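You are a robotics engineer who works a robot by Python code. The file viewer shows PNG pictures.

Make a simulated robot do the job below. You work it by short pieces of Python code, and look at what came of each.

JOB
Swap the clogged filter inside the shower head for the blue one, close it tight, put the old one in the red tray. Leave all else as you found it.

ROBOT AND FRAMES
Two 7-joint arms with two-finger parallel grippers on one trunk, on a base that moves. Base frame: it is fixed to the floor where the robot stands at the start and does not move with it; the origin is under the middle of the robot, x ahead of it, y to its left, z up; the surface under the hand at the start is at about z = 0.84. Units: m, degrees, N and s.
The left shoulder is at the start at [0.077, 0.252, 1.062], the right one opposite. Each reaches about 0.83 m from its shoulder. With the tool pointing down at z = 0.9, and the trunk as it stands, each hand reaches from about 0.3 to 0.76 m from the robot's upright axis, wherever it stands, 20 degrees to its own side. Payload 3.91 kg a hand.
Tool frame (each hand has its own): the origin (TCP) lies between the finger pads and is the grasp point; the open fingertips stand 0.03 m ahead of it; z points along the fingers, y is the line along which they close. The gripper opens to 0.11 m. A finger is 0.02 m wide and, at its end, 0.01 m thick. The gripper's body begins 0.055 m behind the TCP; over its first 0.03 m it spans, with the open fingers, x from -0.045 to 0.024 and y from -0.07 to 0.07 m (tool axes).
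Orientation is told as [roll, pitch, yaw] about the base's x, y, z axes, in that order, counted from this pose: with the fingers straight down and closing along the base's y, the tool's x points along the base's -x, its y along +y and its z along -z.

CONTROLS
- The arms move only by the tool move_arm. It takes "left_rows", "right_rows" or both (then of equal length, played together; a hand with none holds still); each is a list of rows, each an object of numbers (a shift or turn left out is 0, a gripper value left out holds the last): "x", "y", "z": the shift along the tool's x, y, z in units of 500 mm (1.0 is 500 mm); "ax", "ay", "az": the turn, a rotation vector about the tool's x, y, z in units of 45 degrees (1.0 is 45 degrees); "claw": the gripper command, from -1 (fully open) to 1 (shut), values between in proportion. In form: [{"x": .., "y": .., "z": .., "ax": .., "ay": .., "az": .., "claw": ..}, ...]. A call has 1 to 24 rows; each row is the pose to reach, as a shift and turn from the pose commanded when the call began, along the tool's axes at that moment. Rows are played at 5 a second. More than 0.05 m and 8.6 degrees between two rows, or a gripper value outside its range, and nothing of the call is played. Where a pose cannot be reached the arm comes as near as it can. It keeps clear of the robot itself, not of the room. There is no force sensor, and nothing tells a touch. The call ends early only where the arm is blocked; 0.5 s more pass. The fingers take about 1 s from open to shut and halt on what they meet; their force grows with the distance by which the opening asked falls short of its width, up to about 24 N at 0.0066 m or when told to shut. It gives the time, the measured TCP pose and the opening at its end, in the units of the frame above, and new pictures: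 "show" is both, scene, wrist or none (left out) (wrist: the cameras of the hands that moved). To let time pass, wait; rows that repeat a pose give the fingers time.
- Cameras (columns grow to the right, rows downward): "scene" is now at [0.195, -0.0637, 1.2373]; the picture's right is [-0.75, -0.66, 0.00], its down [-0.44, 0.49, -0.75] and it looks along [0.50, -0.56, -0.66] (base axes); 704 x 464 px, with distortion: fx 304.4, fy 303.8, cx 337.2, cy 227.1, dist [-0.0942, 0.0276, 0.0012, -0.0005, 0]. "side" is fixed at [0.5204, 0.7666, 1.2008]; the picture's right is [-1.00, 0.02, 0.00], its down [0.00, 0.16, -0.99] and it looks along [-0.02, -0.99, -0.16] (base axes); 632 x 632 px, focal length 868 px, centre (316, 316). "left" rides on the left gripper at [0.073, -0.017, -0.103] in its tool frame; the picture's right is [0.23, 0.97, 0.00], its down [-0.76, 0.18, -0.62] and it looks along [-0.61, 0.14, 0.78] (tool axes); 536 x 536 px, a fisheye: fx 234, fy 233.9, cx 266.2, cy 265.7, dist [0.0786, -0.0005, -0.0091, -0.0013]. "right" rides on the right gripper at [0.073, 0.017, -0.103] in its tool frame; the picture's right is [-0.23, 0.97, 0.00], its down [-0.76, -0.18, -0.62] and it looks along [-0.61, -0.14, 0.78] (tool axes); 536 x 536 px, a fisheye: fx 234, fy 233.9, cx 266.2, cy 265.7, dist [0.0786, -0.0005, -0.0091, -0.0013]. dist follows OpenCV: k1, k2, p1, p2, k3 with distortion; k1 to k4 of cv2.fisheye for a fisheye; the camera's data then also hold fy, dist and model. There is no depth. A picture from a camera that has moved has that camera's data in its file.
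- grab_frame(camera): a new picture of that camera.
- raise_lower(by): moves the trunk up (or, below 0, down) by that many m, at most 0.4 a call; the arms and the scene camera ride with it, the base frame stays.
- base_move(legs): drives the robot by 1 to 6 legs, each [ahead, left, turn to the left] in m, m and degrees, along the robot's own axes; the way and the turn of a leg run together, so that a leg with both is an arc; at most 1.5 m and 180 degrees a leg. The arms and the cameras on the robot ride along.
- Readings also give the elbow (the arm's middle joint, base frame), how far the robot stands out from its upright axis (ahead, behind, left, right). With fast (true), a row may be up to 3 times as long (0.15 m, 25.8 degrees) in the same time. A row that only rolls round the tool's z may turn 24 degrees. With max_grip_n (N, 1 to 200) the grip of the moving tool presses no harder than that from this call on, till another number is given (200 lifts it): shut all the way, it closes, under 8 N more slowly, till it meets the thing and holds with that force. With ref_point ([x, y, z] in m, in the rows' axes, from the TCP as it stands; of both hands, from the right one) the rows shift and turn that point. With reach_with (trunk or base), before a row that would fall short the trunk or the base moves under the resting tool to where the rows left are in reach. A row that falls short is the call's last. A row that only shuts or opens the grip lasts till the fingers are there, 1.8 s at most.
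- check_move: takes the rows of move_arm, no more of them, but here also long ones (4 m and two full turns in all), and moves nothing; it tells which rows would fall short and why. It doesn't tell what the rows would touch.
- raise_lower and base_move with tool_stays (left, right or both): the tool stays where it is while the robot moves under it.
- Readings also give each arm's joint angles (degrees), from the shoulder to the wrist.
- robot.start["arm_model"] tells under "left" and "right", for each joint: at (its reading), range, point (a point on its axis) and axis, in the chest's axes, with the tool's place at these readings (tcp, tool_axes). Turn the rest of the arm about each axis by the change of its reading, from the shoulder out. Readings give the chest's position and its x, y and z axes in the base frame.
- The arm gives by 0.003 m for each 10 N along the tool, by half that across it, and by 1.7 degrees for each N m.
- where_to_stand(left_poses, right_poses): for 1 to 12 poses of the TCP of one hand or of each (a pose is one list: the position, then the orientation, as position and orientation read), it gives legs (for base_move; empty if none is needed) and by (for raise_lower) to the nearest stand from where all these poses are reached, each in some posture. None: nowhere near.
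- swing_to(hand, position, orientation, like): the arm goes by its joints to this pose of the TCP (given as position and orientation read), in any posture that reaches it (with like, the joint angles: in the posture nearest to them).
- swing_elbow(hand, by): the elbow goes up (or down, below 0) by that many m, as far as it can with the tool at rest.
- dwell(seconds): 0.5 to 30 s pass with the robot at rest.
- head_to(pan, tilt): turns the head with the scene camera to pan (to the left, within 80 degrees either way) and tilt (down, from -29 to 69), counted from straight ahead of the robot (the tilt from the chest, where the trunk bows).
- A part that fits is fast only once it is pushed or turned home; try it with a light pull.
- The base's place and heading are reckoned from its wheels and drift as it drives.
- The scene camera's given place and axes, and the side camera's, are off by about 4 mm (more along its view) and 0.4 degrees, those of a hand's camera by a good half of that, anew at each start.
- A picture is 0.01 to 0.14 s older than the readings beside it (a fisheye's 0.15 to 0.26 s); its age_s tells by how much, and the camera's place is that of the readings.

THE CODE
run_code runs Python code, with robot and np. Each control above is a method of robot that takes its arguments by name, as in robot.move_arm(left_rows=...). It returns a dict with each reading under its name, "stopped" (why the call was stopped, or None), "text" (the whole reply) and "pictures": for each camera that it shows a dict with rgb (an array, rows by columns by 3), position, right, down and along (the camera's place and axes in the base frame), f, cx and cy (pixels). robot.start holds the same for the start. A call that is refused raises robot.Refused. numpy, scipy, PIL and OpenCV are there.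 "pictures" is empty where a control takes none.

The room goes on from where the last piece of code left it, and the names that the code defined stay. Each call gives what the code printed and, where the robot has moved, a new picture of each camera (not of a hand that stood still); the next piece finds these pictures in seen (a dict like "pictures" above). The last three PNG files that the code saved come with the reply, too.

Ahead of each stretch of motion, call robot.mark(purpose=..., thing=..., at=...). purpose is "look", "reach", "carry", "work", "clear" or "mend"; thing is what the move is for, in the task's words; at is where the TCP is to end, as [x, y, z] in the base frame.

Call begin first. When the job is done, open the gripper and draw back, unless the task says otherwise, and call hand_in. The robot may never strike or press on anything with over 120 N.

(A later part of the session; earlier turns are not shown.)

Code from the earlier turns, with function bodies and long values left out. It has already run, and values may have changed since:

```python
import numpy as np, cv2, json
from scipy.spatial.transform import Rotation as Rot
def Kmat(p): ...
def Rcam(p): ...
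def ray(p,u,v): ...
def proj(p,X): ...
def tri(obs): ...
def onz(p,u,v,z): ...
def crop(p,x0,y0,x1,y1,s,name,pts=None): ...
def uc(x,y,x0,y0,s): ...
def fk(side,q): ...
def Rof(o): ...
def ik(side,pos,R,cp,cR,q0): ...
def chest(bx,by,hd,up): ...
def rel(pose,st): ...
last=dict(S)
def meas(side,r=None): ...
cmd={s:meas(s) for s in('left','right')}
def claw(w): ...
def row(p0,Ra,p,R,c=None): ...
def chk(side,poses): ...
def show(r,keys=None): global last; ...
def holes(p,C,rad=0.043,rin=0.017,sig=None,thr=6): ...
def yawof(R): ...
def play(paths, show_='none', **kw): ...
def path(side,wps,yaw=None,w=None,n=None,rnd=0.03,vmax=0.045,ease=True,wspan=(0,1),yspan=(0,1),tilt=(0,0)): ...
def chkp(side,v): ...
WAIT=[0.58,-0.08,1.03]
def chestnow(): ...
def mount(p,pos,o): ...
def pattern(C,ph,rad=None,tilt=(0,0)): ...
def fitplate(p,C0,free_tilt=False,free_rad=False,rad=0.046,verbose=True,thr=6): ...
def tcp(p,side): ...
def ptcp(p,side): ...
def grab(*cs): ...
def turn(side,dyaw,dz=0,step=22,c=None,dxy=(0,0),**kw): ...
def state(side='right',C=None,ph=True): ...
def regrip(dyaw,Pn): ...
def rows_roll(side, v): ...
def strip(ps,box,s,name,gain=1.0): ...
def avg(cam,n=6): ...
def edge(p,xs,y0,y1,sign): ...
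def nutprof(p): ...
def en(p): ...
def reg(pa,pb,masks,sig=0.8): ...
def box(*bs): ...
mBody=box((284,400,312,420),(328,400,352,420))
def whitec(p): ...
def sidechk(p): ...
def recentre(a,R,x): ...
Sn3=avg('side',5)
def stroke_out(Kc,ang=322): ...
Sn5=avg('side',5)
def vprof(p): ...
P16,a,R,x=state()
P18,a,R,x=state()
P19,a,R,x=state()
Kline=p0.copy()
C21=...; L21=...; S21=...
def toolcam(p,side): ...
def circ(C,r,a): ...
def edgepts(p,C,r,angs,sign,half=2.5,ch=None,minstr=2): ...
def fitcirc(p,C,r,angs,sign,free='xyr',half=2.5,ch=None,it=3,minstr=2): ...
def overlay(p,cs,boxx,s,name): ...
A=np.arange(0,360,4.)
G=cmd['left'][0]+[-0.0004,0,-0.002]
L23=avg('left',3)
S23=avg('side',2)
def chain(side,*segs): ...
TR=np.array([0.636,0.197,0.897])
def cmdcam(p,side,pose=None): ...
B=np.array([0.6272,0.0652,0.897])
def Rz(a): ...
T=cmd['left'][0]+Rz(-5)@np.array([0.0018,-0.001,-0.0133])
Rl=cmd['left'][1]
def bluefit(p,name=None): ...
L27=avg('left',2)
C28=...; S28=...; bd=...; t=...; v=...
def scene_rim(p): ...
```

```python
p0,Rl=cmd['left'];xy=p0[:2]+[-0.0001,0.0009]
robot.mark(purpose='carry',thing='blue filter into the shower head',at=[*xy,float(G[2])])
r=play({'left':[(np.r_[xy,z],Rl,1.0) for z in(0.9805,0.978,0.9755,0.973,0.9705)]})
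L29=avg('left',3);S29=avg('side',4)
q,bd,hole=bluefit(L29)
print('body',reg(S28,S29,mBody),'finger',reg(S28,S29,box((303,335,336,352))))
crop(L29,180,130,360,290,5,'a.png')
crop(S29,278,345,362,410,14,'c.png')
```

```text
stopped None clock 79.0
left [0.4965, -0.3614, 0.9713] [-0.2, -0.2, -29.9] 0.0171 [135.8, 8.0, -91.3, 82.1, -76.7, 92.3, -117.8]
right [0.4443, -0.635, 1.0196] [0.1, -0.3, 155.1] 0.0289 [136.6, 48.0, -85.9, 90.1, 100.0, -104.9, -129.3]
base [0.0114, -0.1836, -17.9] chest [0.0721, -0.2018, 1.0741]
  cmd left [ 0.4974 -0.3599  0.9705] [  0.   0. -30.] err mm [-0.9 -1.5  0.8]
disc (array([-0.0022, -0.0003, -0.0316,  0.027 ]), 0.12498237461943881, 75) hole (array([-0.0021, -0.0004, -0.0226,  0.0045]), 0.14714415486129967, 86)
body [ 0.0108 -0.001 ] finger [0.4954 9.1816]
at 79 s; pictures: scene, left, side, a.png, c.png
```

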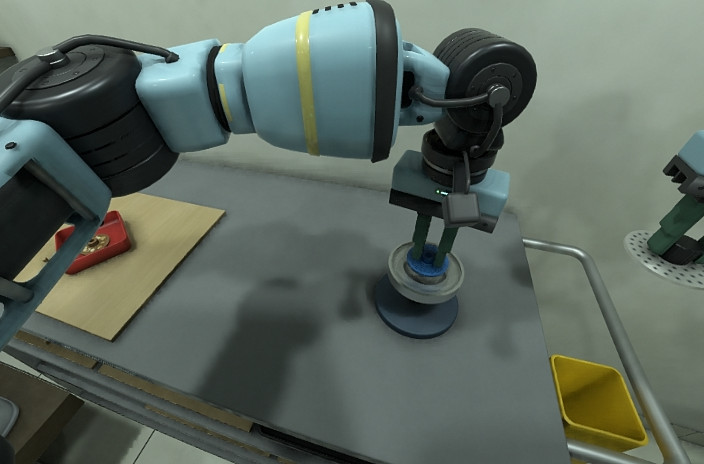

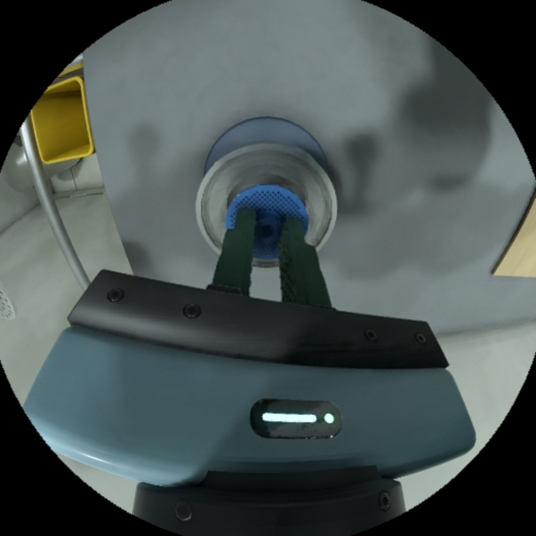

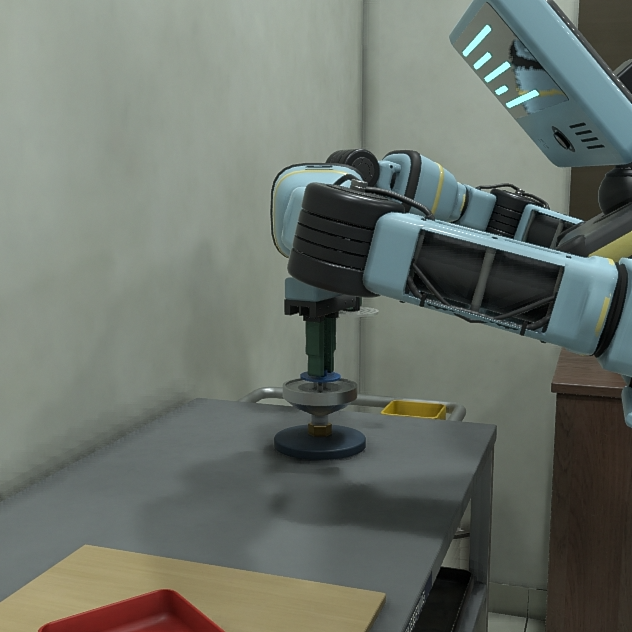

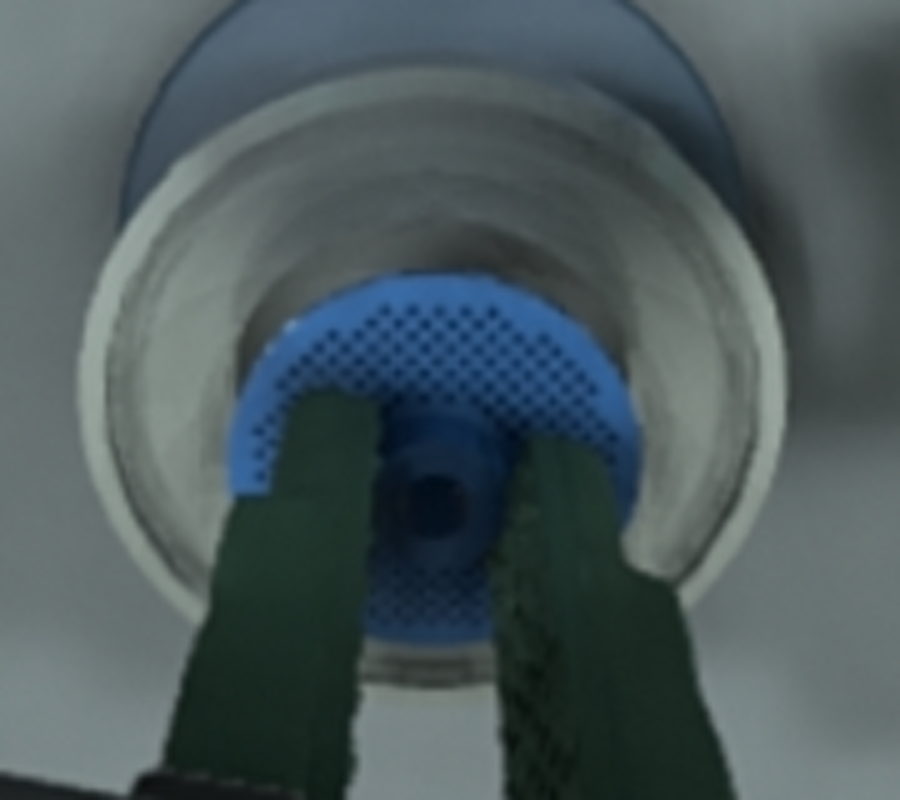

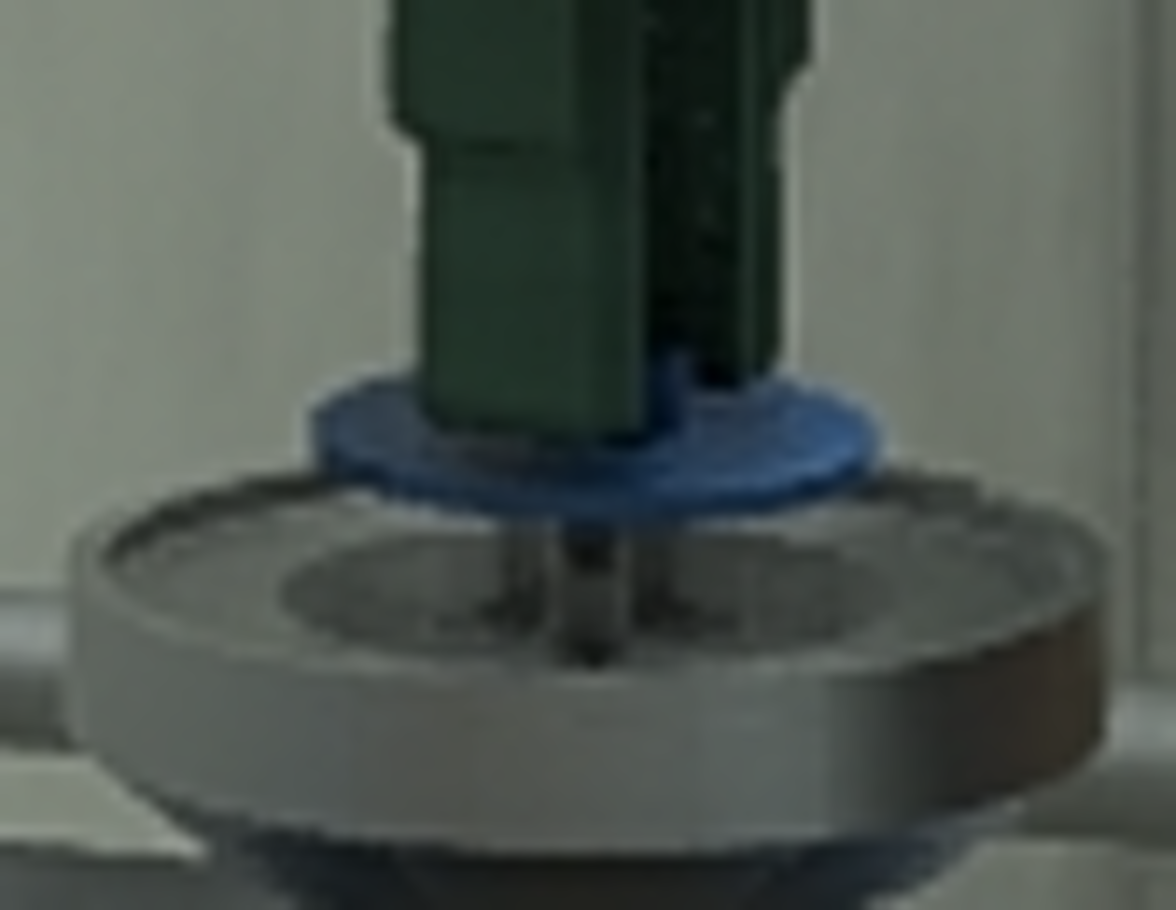

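```python
xy=cmd['left'][0][:2]+[0.0004,-0.0005]
robot.mark(purpose='carry',thing='blue filter into the shower head',at=[*xy,0.9445])
r=play({'left':[(np.r_[xy,z],Rl,1.0) for z in(0.967,0.963,0.959,0.955,0.951,0.9475,0.9445)]})
L30=avg('left',3);S30=avg('side',4)
q,bd,hole=bluefit(L30)
print('body',reg(S28,S30,mBody),'finger vs old grip',reg(S23,S30,box((303,355,336,375))))
strip([L23,L30],(200,150,340,290),5,'a.png',1.3)
strip([S23,S30],(278,345,362,410),8,'c.png',1.3)
```

```text
stopped None clock 80.8
left [0.4978, -0.3615, 0.9457] [-0.1, -0.1, -29.9] 0.0171 [134.2, 8.1, -93.6, 83.0, -77.9, 89.6, -117.6]
right [0.4441, -0.6348, 1.0198] [0.1, -0.2, 155.1] 0.0289 [136.6, 48.0, -85.9, 90.1, 100.0, -104.9, -129.3]
base [0.0113, -0.1836, -17.9] chest [0.0719, -0.2016, 1.0742]
  cmd left [ 0.4978 -0.3604  0.9445] [  0.   0. -30.] err mm [ 0.  -1.1  1.2]
disc (array([-0.002 , -0.0002, -0.0306,  0.027 ]), 0.17940702770517097, 75) hole (array([-0.0037, -0.0014, -0.0216,  0.005 ]), 0.24150239706551435, 67)
body [-0.0051  0.0013] finger vs old grip [ 0.3544 -0.1303]
at 81 s; pictures: scene, left, side, a.png, c.png
```

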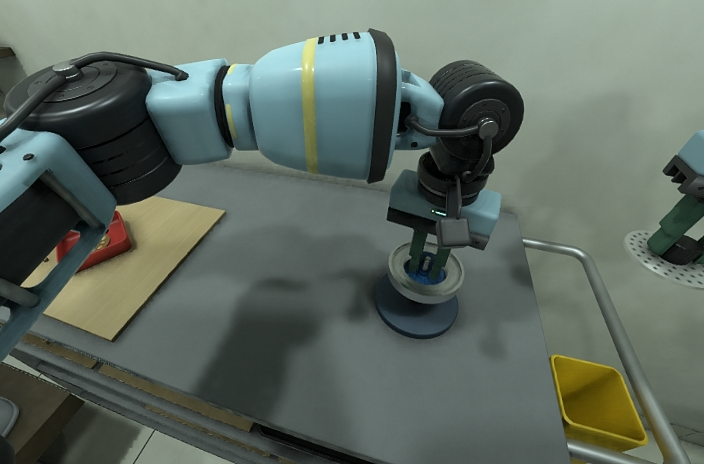

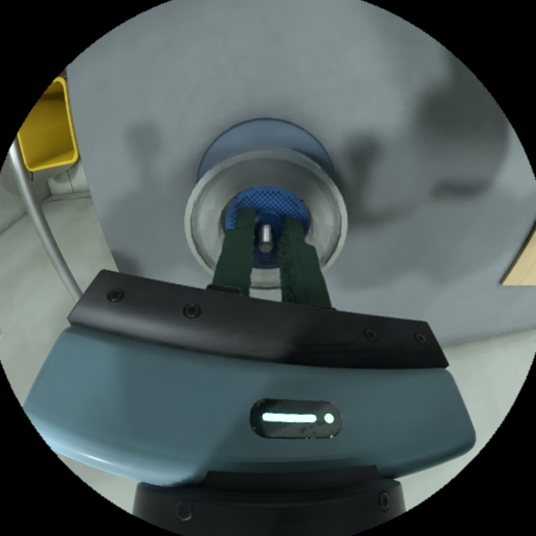

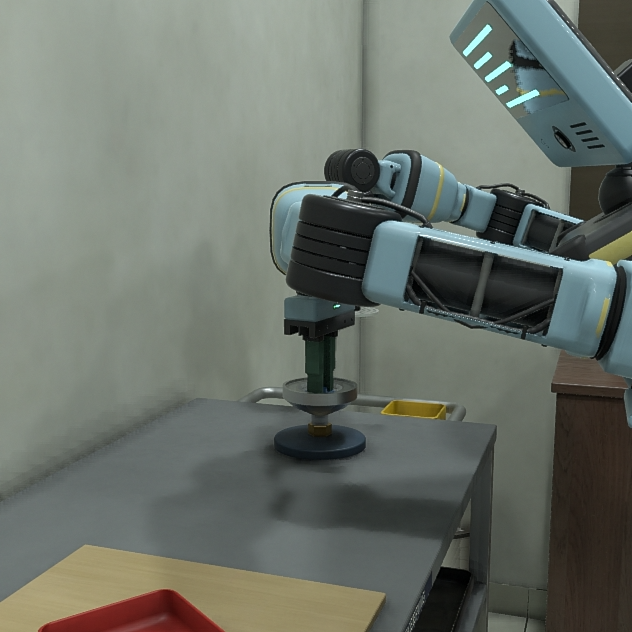

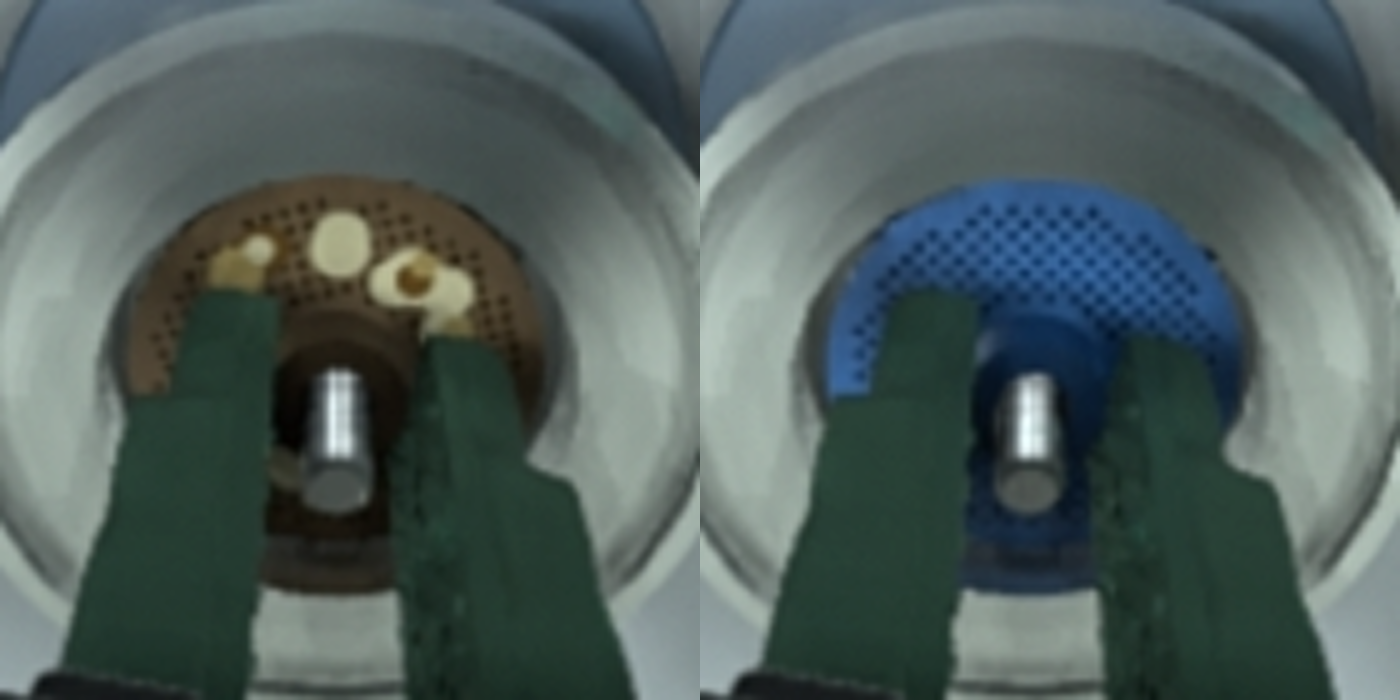

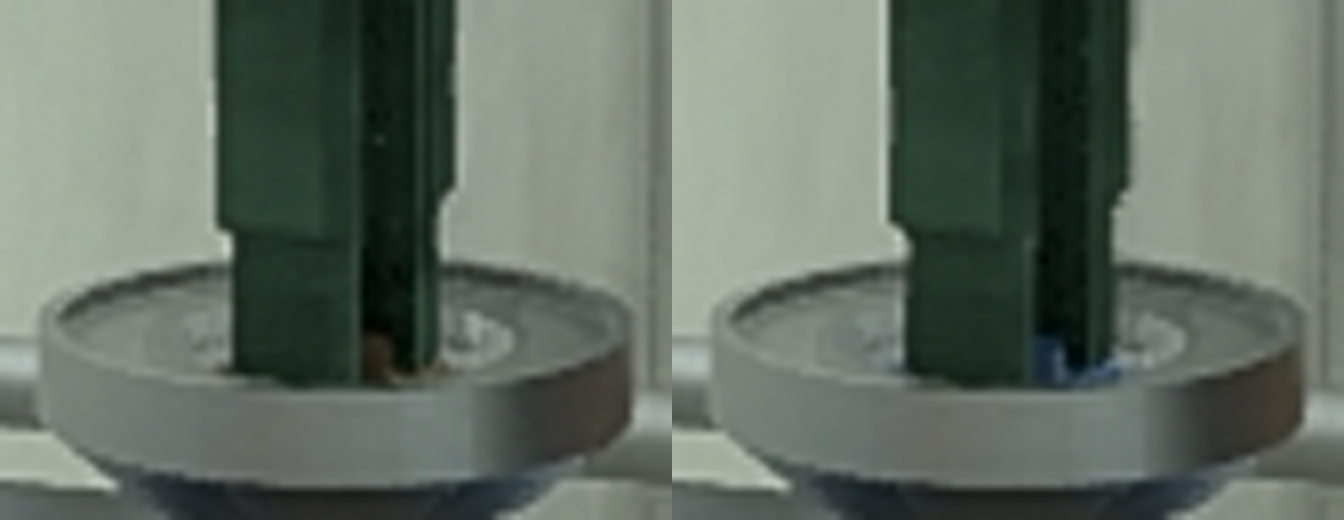

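```python
p0,Rl=cmd['left'];T=np.array([p0[0],p0[1],1.0])
robot.mark(purpose='clear',thing='blue filter',at=list(T))
r=play({'left':[(p0,Rl,claw(0.0255))]})
if last['left_gripper_width']>0.022:
    r=play({'left':path('left',[T],n=6)})
    L31=avg('left',3);S31=avg('side',4);C31=avg('scene',3)
    print('body',reg(S28,S31,mBody))
    strip([L21,L31],(200,130,340,260),5,'a.png',1.3)
    strip([S21,S31],(278,365,362,410),9,'c.png',1.3)
    strip([C21,C31],(382,235,472,310),8,'b.png',1.3)
```

```text
stopped None clock 81.4
left [0.498, -0.3596, 0.9439] [0.0, 0.0, -29.9] 0.0255 [134.2, 8.1, -93.7, 83.0, -77.9, 89.5, -117.5]
right [0.4442, -0.6349, 1.0197] [0.1, -0.2, 155.1] 0.0289 [136.6, 48.0, -85.9, 90.1, 100.0, -104.9, -129.3]
base [0.0113, -0.1836, -17.9] chest [0.072, -0.2016, 1.0742]
  cmd left [ 0.4978 -0.3604  0.9445] [  0.   0. -30.] err mm [ 0.2  0.8 -0.6]
stopped None clock 83.1
left [0.4984, -0.3585, 0.9998] [-0.1, -0.1, -29.9] 0.0255 [138.5, 7.5, -90.0, 79.9, -74.4, 94.8, -119.0]
right [0.4442, -0.6348, 1.0197] [0.1, -0.2, 155.1] 0.0289 [136.6, 48.0, -85.9, 90.1, 100.0, -104.9, -129.3]
base [0.0113, -0.1836, -17.9] chest [0.072, -0.2016, 1.0742]
  cmd left [ 0.4978 -0.3604  1.    ] [  0.   0. -30.] err mm [ 0.6  1.9 -0.2]
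body [0.0069 0.0021]
at 83 s; pictures: scene, left, side, a.png, c.png, b.png
```

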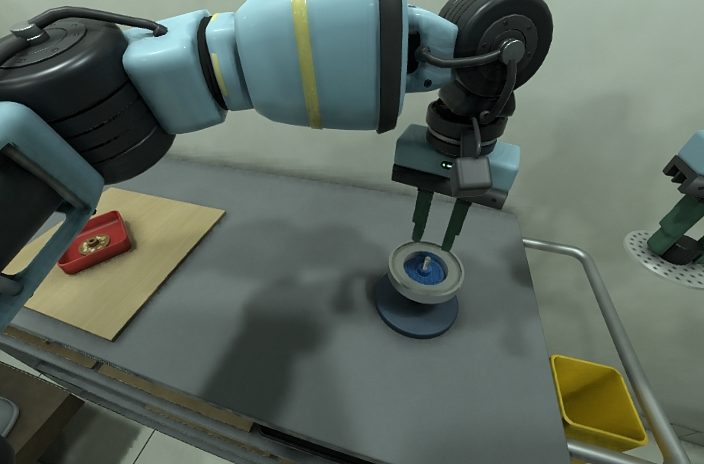

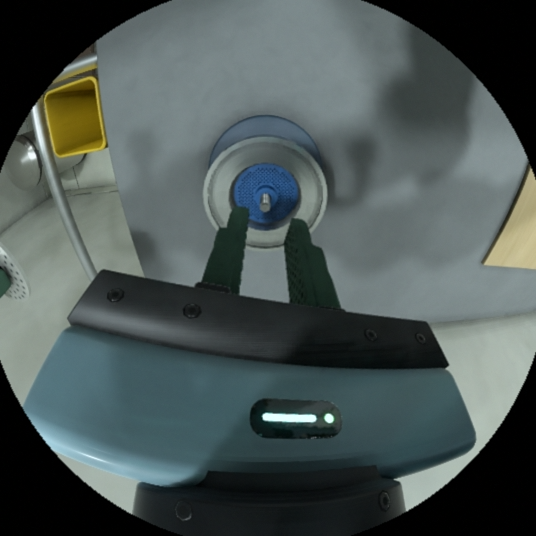

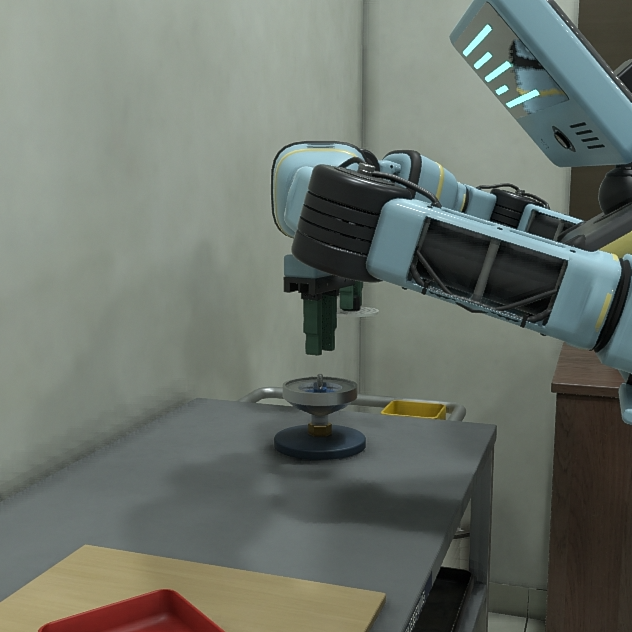

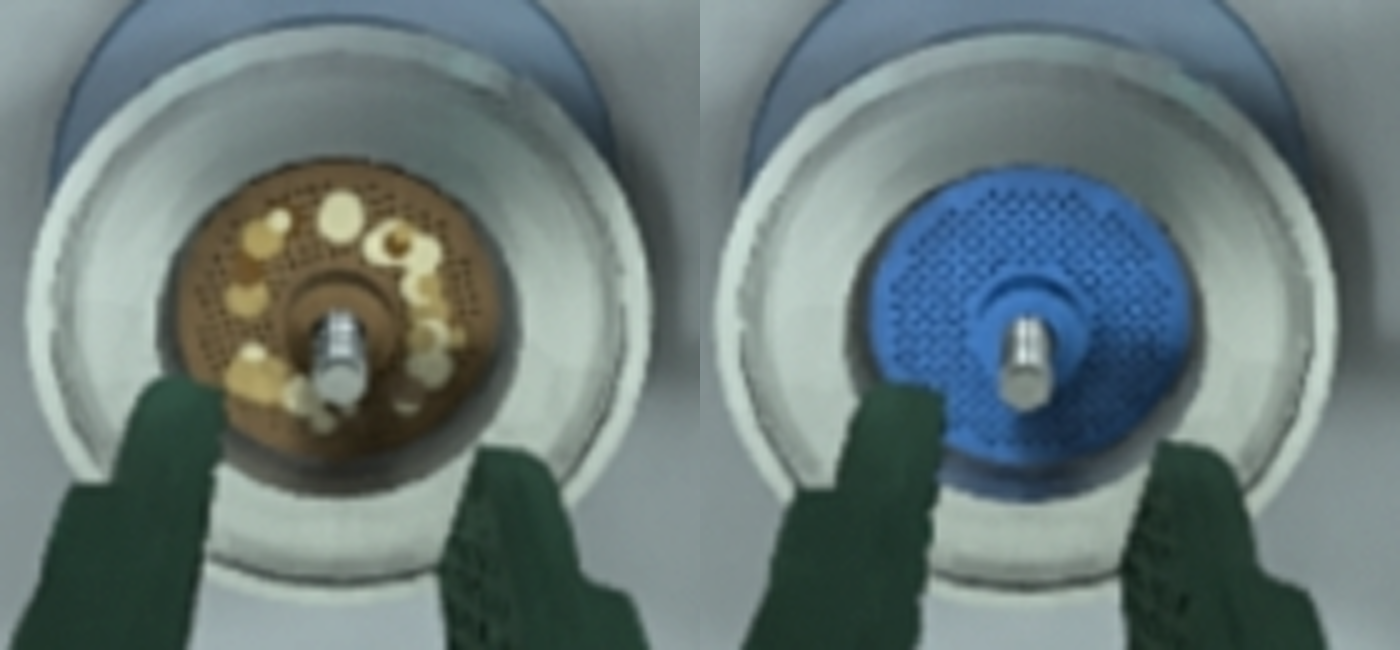

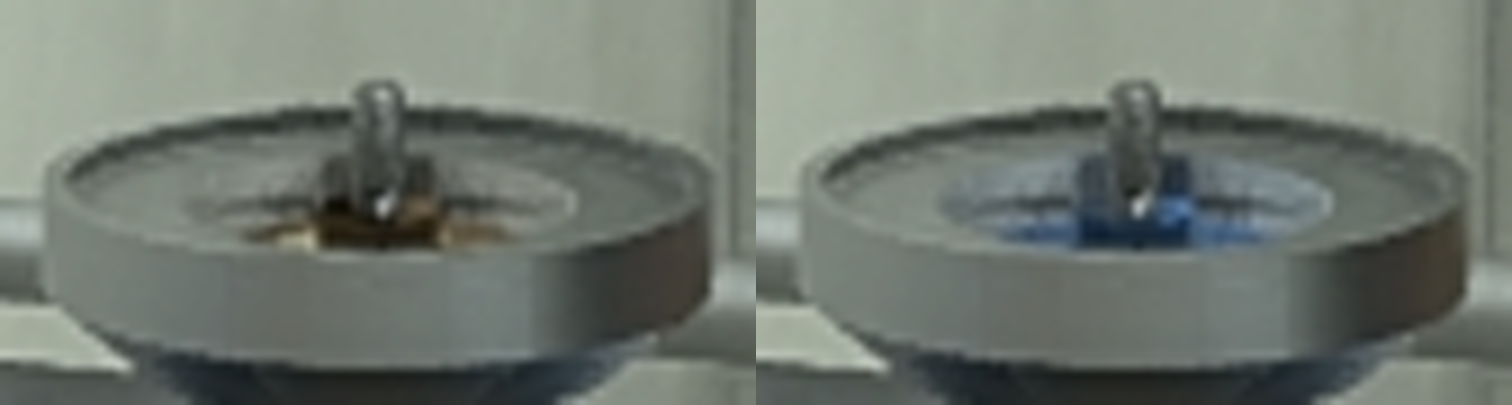

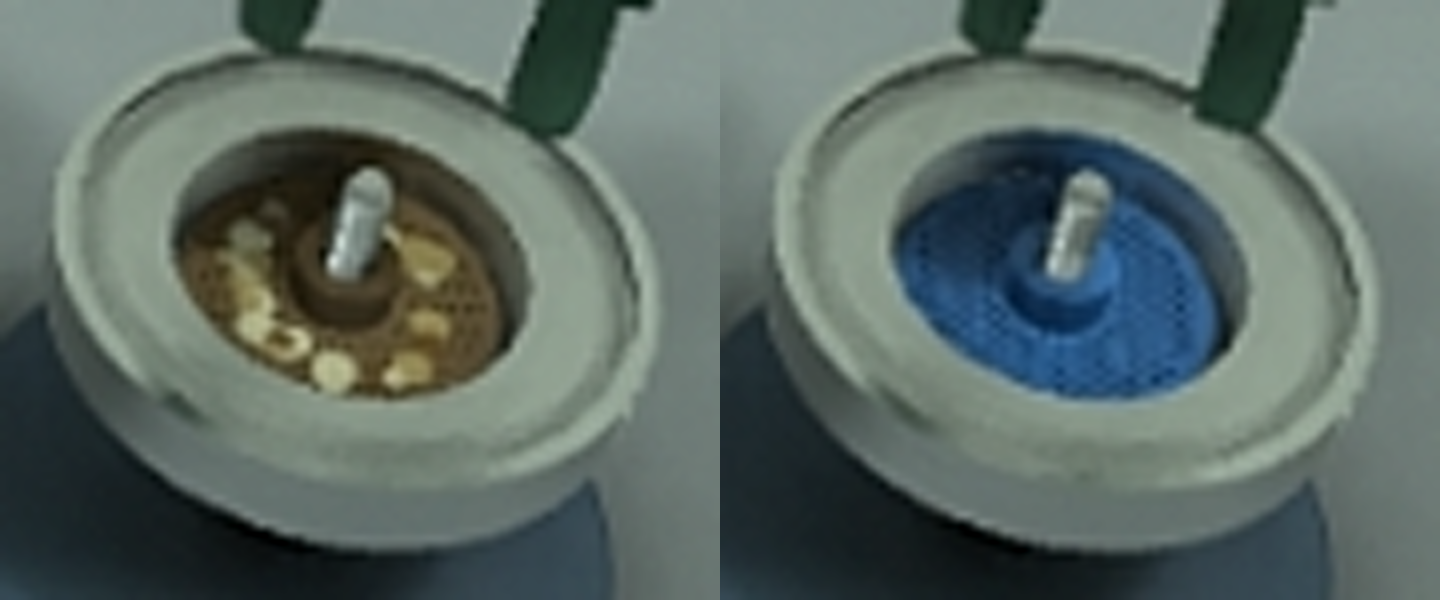

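```python
vl=path('left',[[0.505,-0.335,1.03],WAIT],vmax=0.04)
vr=path('right',[[Kline[0],Kline[1],1.012],Kline],vmax=0.04,rnd=0.025)
vr=[(cmd['right'][0],cmd['right'][1],1.0)]*3+vr
n=max(len(vr),len(vl));vr2=vr+[vr[-1]]*(n-len(vr));vl2=vl+[vl[-1]]*(n-len(vl))
print([round(float(np.linalg.norm(a[0]-b[0])),2) for a,b in zip(vr2,vl2)])
t=robot.check_move(left_rows=[row(*cmd['left'],p,R) for p,R,c in vl2],right_rows=[row(*cmd['right'],p,R) for p,R,c in vr2])['text'];print(t)
if 'every row' in t:
    robot.mark(purpose='carry',thing='shower head face plate',at=list(Kline))
    r=play({'left':vl2,'right':vr2},max_grip_n=200)
    P32,a,R,x=state();S32=avg('side',4);R32=avg('right',3);C32=avg('scene',3)
    mPl=box((284,358,356,376))
    print('side: plate vs P19',reg(P19['side'],S32,mPl),'body',reg(P19['side'],S32,mBody))
    strip([P19['right'],R32],(185,105,345,285),5,'a.png',1.2)
    strip([P19['side'],S32],(278,350,362,410),9,'c.png',1.3)
```

```text
[0.29, 0.31, 0.35, 0.38, 0.38, 0.38, 0.38, 0.38, 0.36, 0.34, 0.31, 0.3, 0.3]
every row is in reach
stopped None clock 86.2
left [0.5807, -0.08, 1.0292] [-0.1, 0.0, -29.9] 0.0255 [141.9, 50.3, -89.4, 99.9, -74.6, 103.1, -140.6]
right [0.499, -0.3611, 0.9842] [0.1, -0.2, 155.1] 0.0289 [134.1, 13.8, -86.6, 86.1, 101.2, -97.0, -99.7]
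base [0.0113, -0.1836, -17.9] chest [0.072, -0.2016, 1.0736]
  cmd left [ 0.58 -0.08  1.03] [  0.   0. -30.] err mm [ 0.7  0.  -0.8]
  cmd right [ 0.4985 -0.3614  0.9845] [  0.   0. 155.] err mm [ 0.5  0.3 -0.3]
  tcp by cam right [ 0.4983 -0.3627  0.9847] [  0.06  -0.05 155.22]
plate [ 0.4996 -0.3623  0.9498] phase 55.0 tilt   n 27 good 23 med 0.25
  plate in tool mm [ 1.  -0.9 34.9] phase-yaw 19.8
side: plate vs P19 [-0.1351  0.2856] body [ 0.0053 -0.0034]
at 86 s; pictures: scene, right, left, side, a.png, c.png
```

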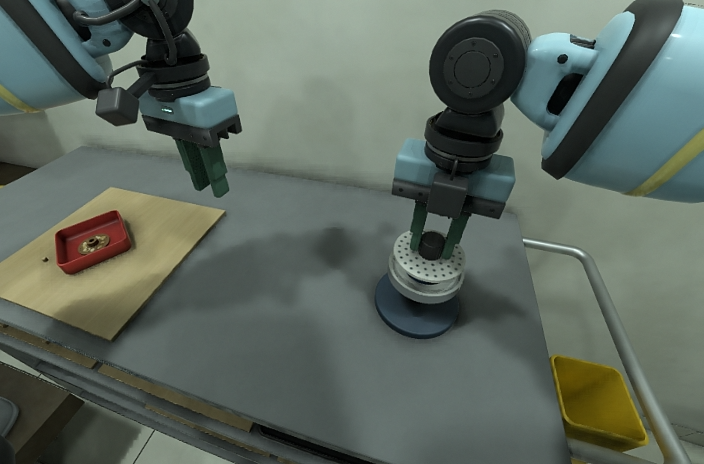

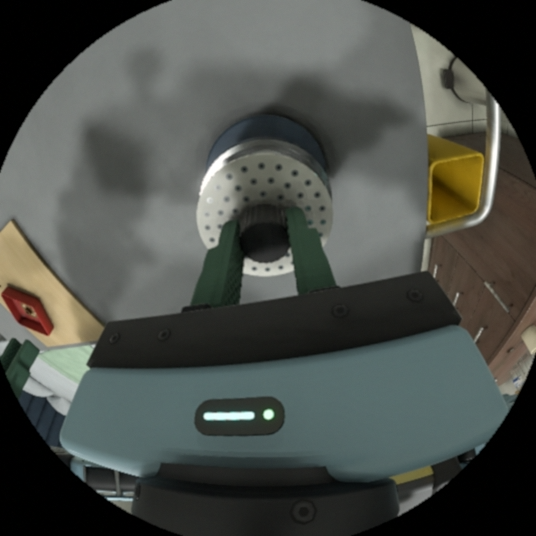

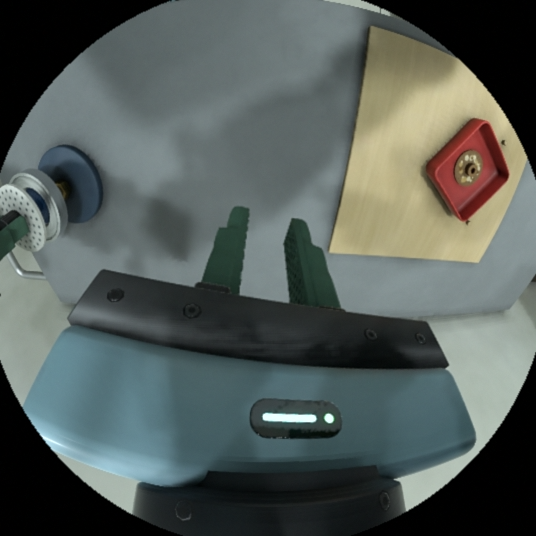

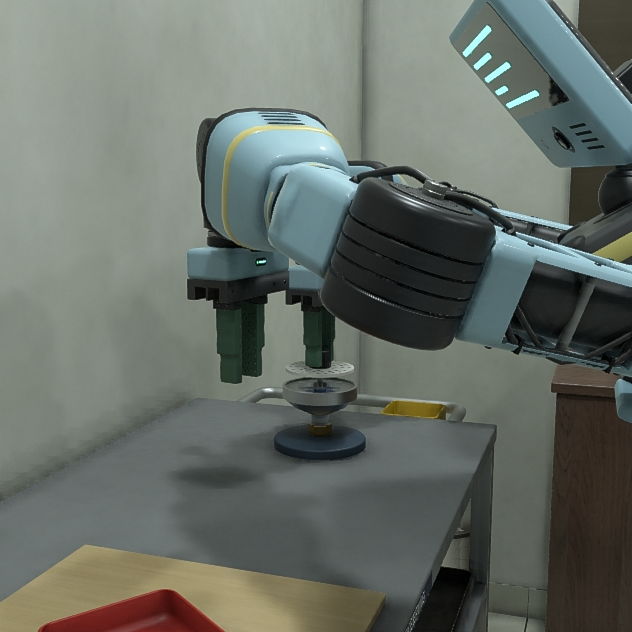

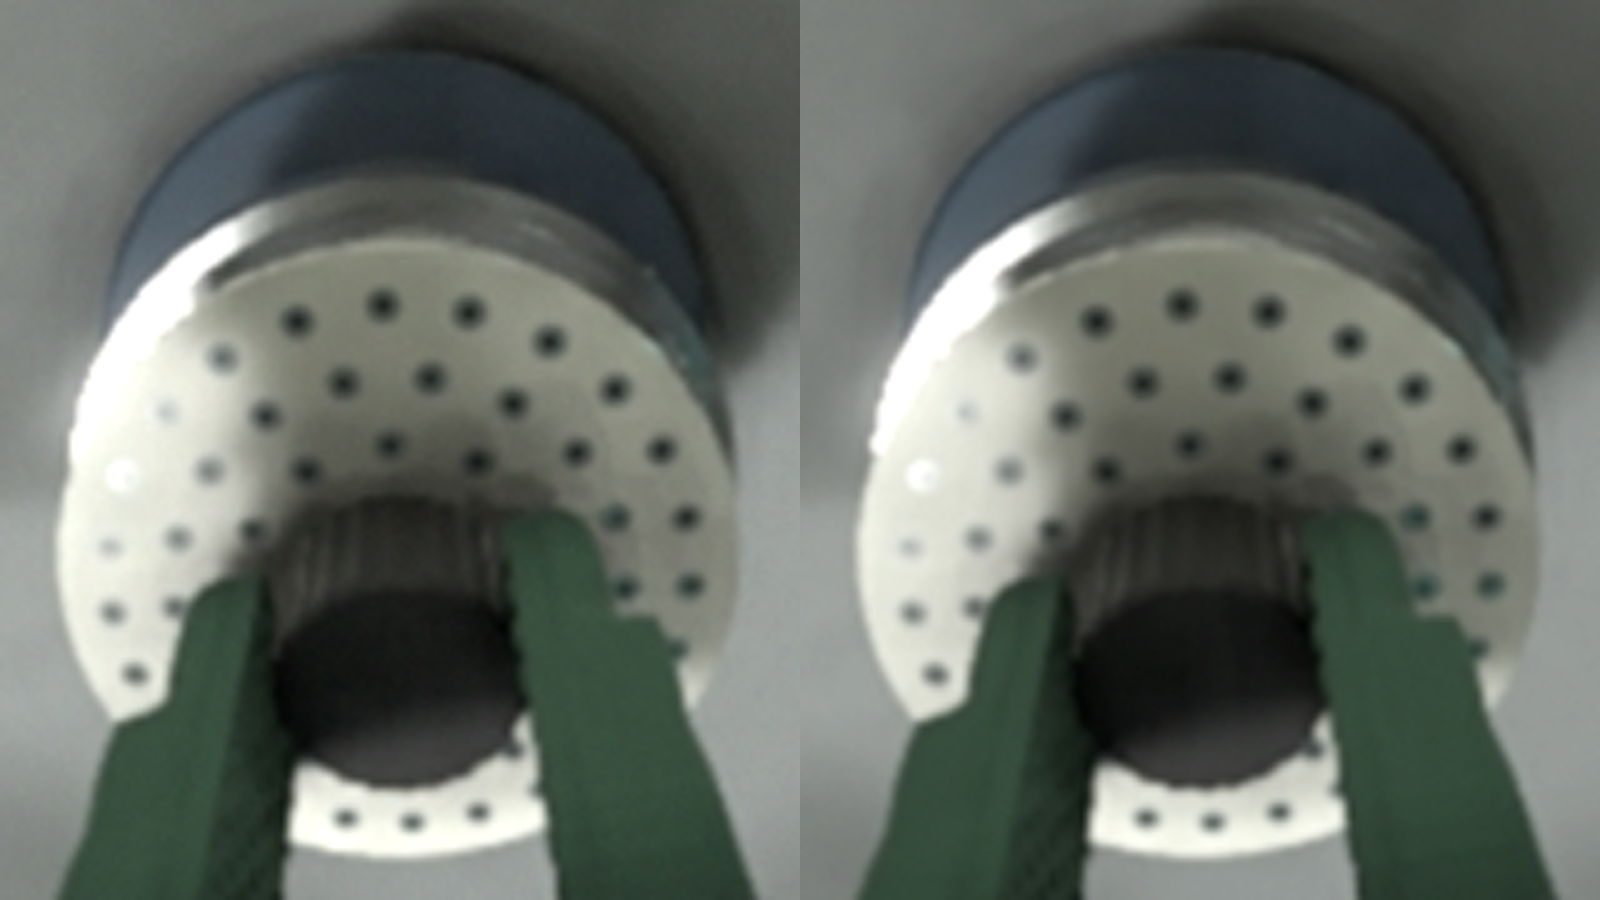

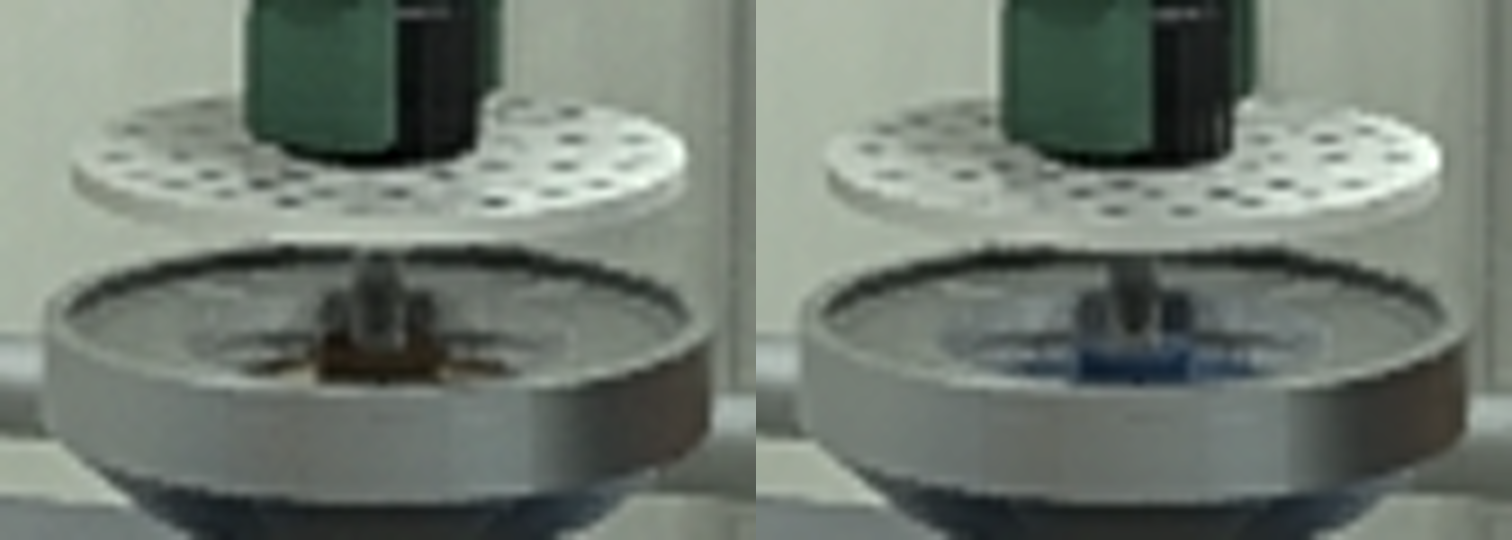

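```python
def boxm(n,*bs):
    m=np.zeros((n,n),bool)
    for x0,y0,x1,y1 in bs:m[y0:y1,x0:x1]=True
    return m
print('hand cam base shift px',reg(P19['right'],R32,boxm(536,(203,110,332,135),(203,135,215,160),(318,135,332,160))))
p0,Ra=cmd['right'];xy=p0[:2]+[-0.0001,-0.0002]
robot.mark(purpose='carry',thing='shower head face plate',at=[*xy,0.9637])
r=play({'right':[(np.r_[xy,z],Ra,1.0) for z in(0.9825,0.9805,0.9785,0.9765,0.9745,0.9725)]})
P33,a,R,x=state();S33=avg('side',4)
print('body',reg(S32,S33,mBody),'plate vs P18',reg(P18['side'],S33,box((284,366,356,382))))
strip([P18['side'],S33],(278,350,362,410),9,'c.png',1.3)
```

```text
hand cam base shift px [-0.0421 -0.508 ]
stopped None clock 87.6
left [0.581, -0.0801, 1.0291] [-0.1, 0.0, -29.9] 0.0255 [141.9, 50.3, -89.4, 99.9, -74.6, 103.1, -140.6]
right [0.4989, -0.3609, 0.9736] [0.0, 0.0, 155.1] 0.0289 [132.9, 14.1, -87.0, 87.2, 100.1, -96.1, -99.1]
base [0.0114, -0.1836, -17.9] chest [0.0723, -0.2016, 1.0736]
  cmd right [ 0.4984 -0.3616  0.9725] [  0.   0. 155.] err mm [0.5 0.7 1.1]
  tcp by cam right [ 0.4987 -0.3621  0.9727] [  0.02  -0.03 155.13]
plate [ 0.5    -0.3617  0.9379] phase 54.9 tilt   n 28 good 27 med 0.22
  plate in tool mm [ 1.1 -1.  34.8] phase-yaw 19.8
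body [0.0228 0.0092] plate vs P18 [0.7645 0.8061]
at 88 s; pictures: scene, right, side, c.png
```

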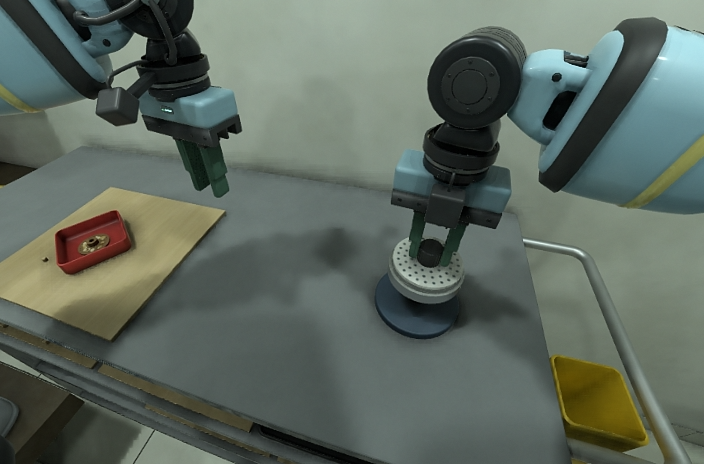

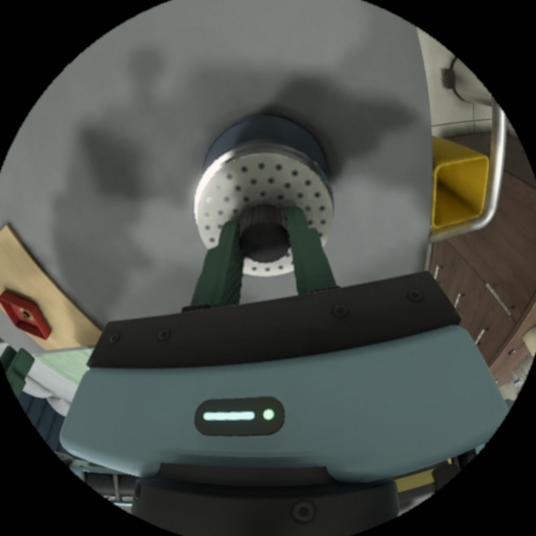

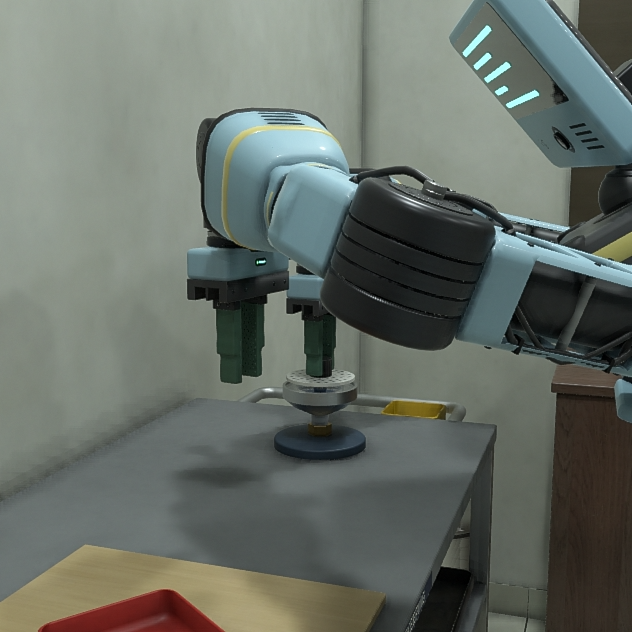

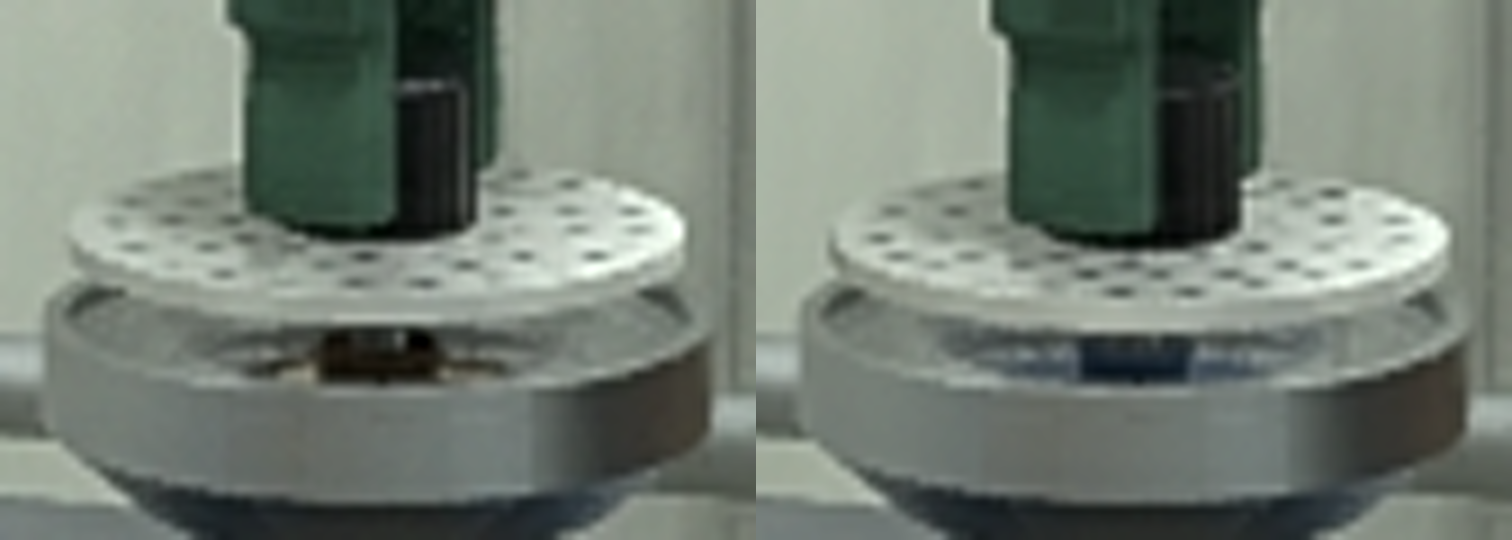

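```python
xy=cmd['right'][0][:2]+[0.0006,0.0]
robot.mark(purpose='carry',thing='shower head face plate',at=[*xy,0.9633])
r=play({'right':[(np.r_[xy,z],Ra,1.0) for z in(0.9712,0.9692,0.9672,0.9652,0.9633)]})
P34,a,R,x=state();S34=avg('side',4)
print('body',reg(S32,S34,mBody))
for nm,p in(('Sn3',Sn3),('rest',Sn5),('P16',P16['side']),('now',S34)): print(nm,vprof(p))
strip([P16['side'],S34],(278,350,362,410),9,'c.png',1.3)
```

```text
stopped None clock 89.0
left [0.5805, -0.0801, 1.0292] [-0.1, -0.1, -29.9] 0.0255 [141.7, 50.3, -89.5, 100.0, -74.7, 103.0, -140.6]
right [0.4983, -0.3625, 0.9651] [0.0, -0.1, 155.1] 0.0289 [132.5, 14.2, -88.2, 87.2, 99.9, -94.9, -99.4]
base [0.0113, -0.1836, -17.9] chest [0.071, -0.2024, 1.074]
  cmd right [ 0.499  -0.3616  0.9633] [  0.   0. 155.] err mm [-0.7 -0.9  1.8]
  tcp by cam right [ 0.4987 -0.3619  0.9646] [  0.1   -0.17 155.03]
plate [ 0.5001 -0.3615  0.9298] phase 54.9 tilt   n 31 good 26 med 0.28
  plate in tool mm [ 1.1 -1.  34.7] phase-yaw 19.9
body [0.0235 0.0038]
Sn3 [ 40 112 104 113 126 111 136 103 101 104  86  88  88  86  87  86  86]
rest [ 71 139 143 128 153 134 150 101  99  99  90  84  84  83  85  85  85]
P16 [ 66 129 127 116 140 125 144 105 103 102  90  88  88  86  87  87  86]
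now [ 59 113 114 103 124 105 126 107 104 102  88  83  84  83  84  84  84]
at 89 s; pictures: scene, right, side, c.png
```

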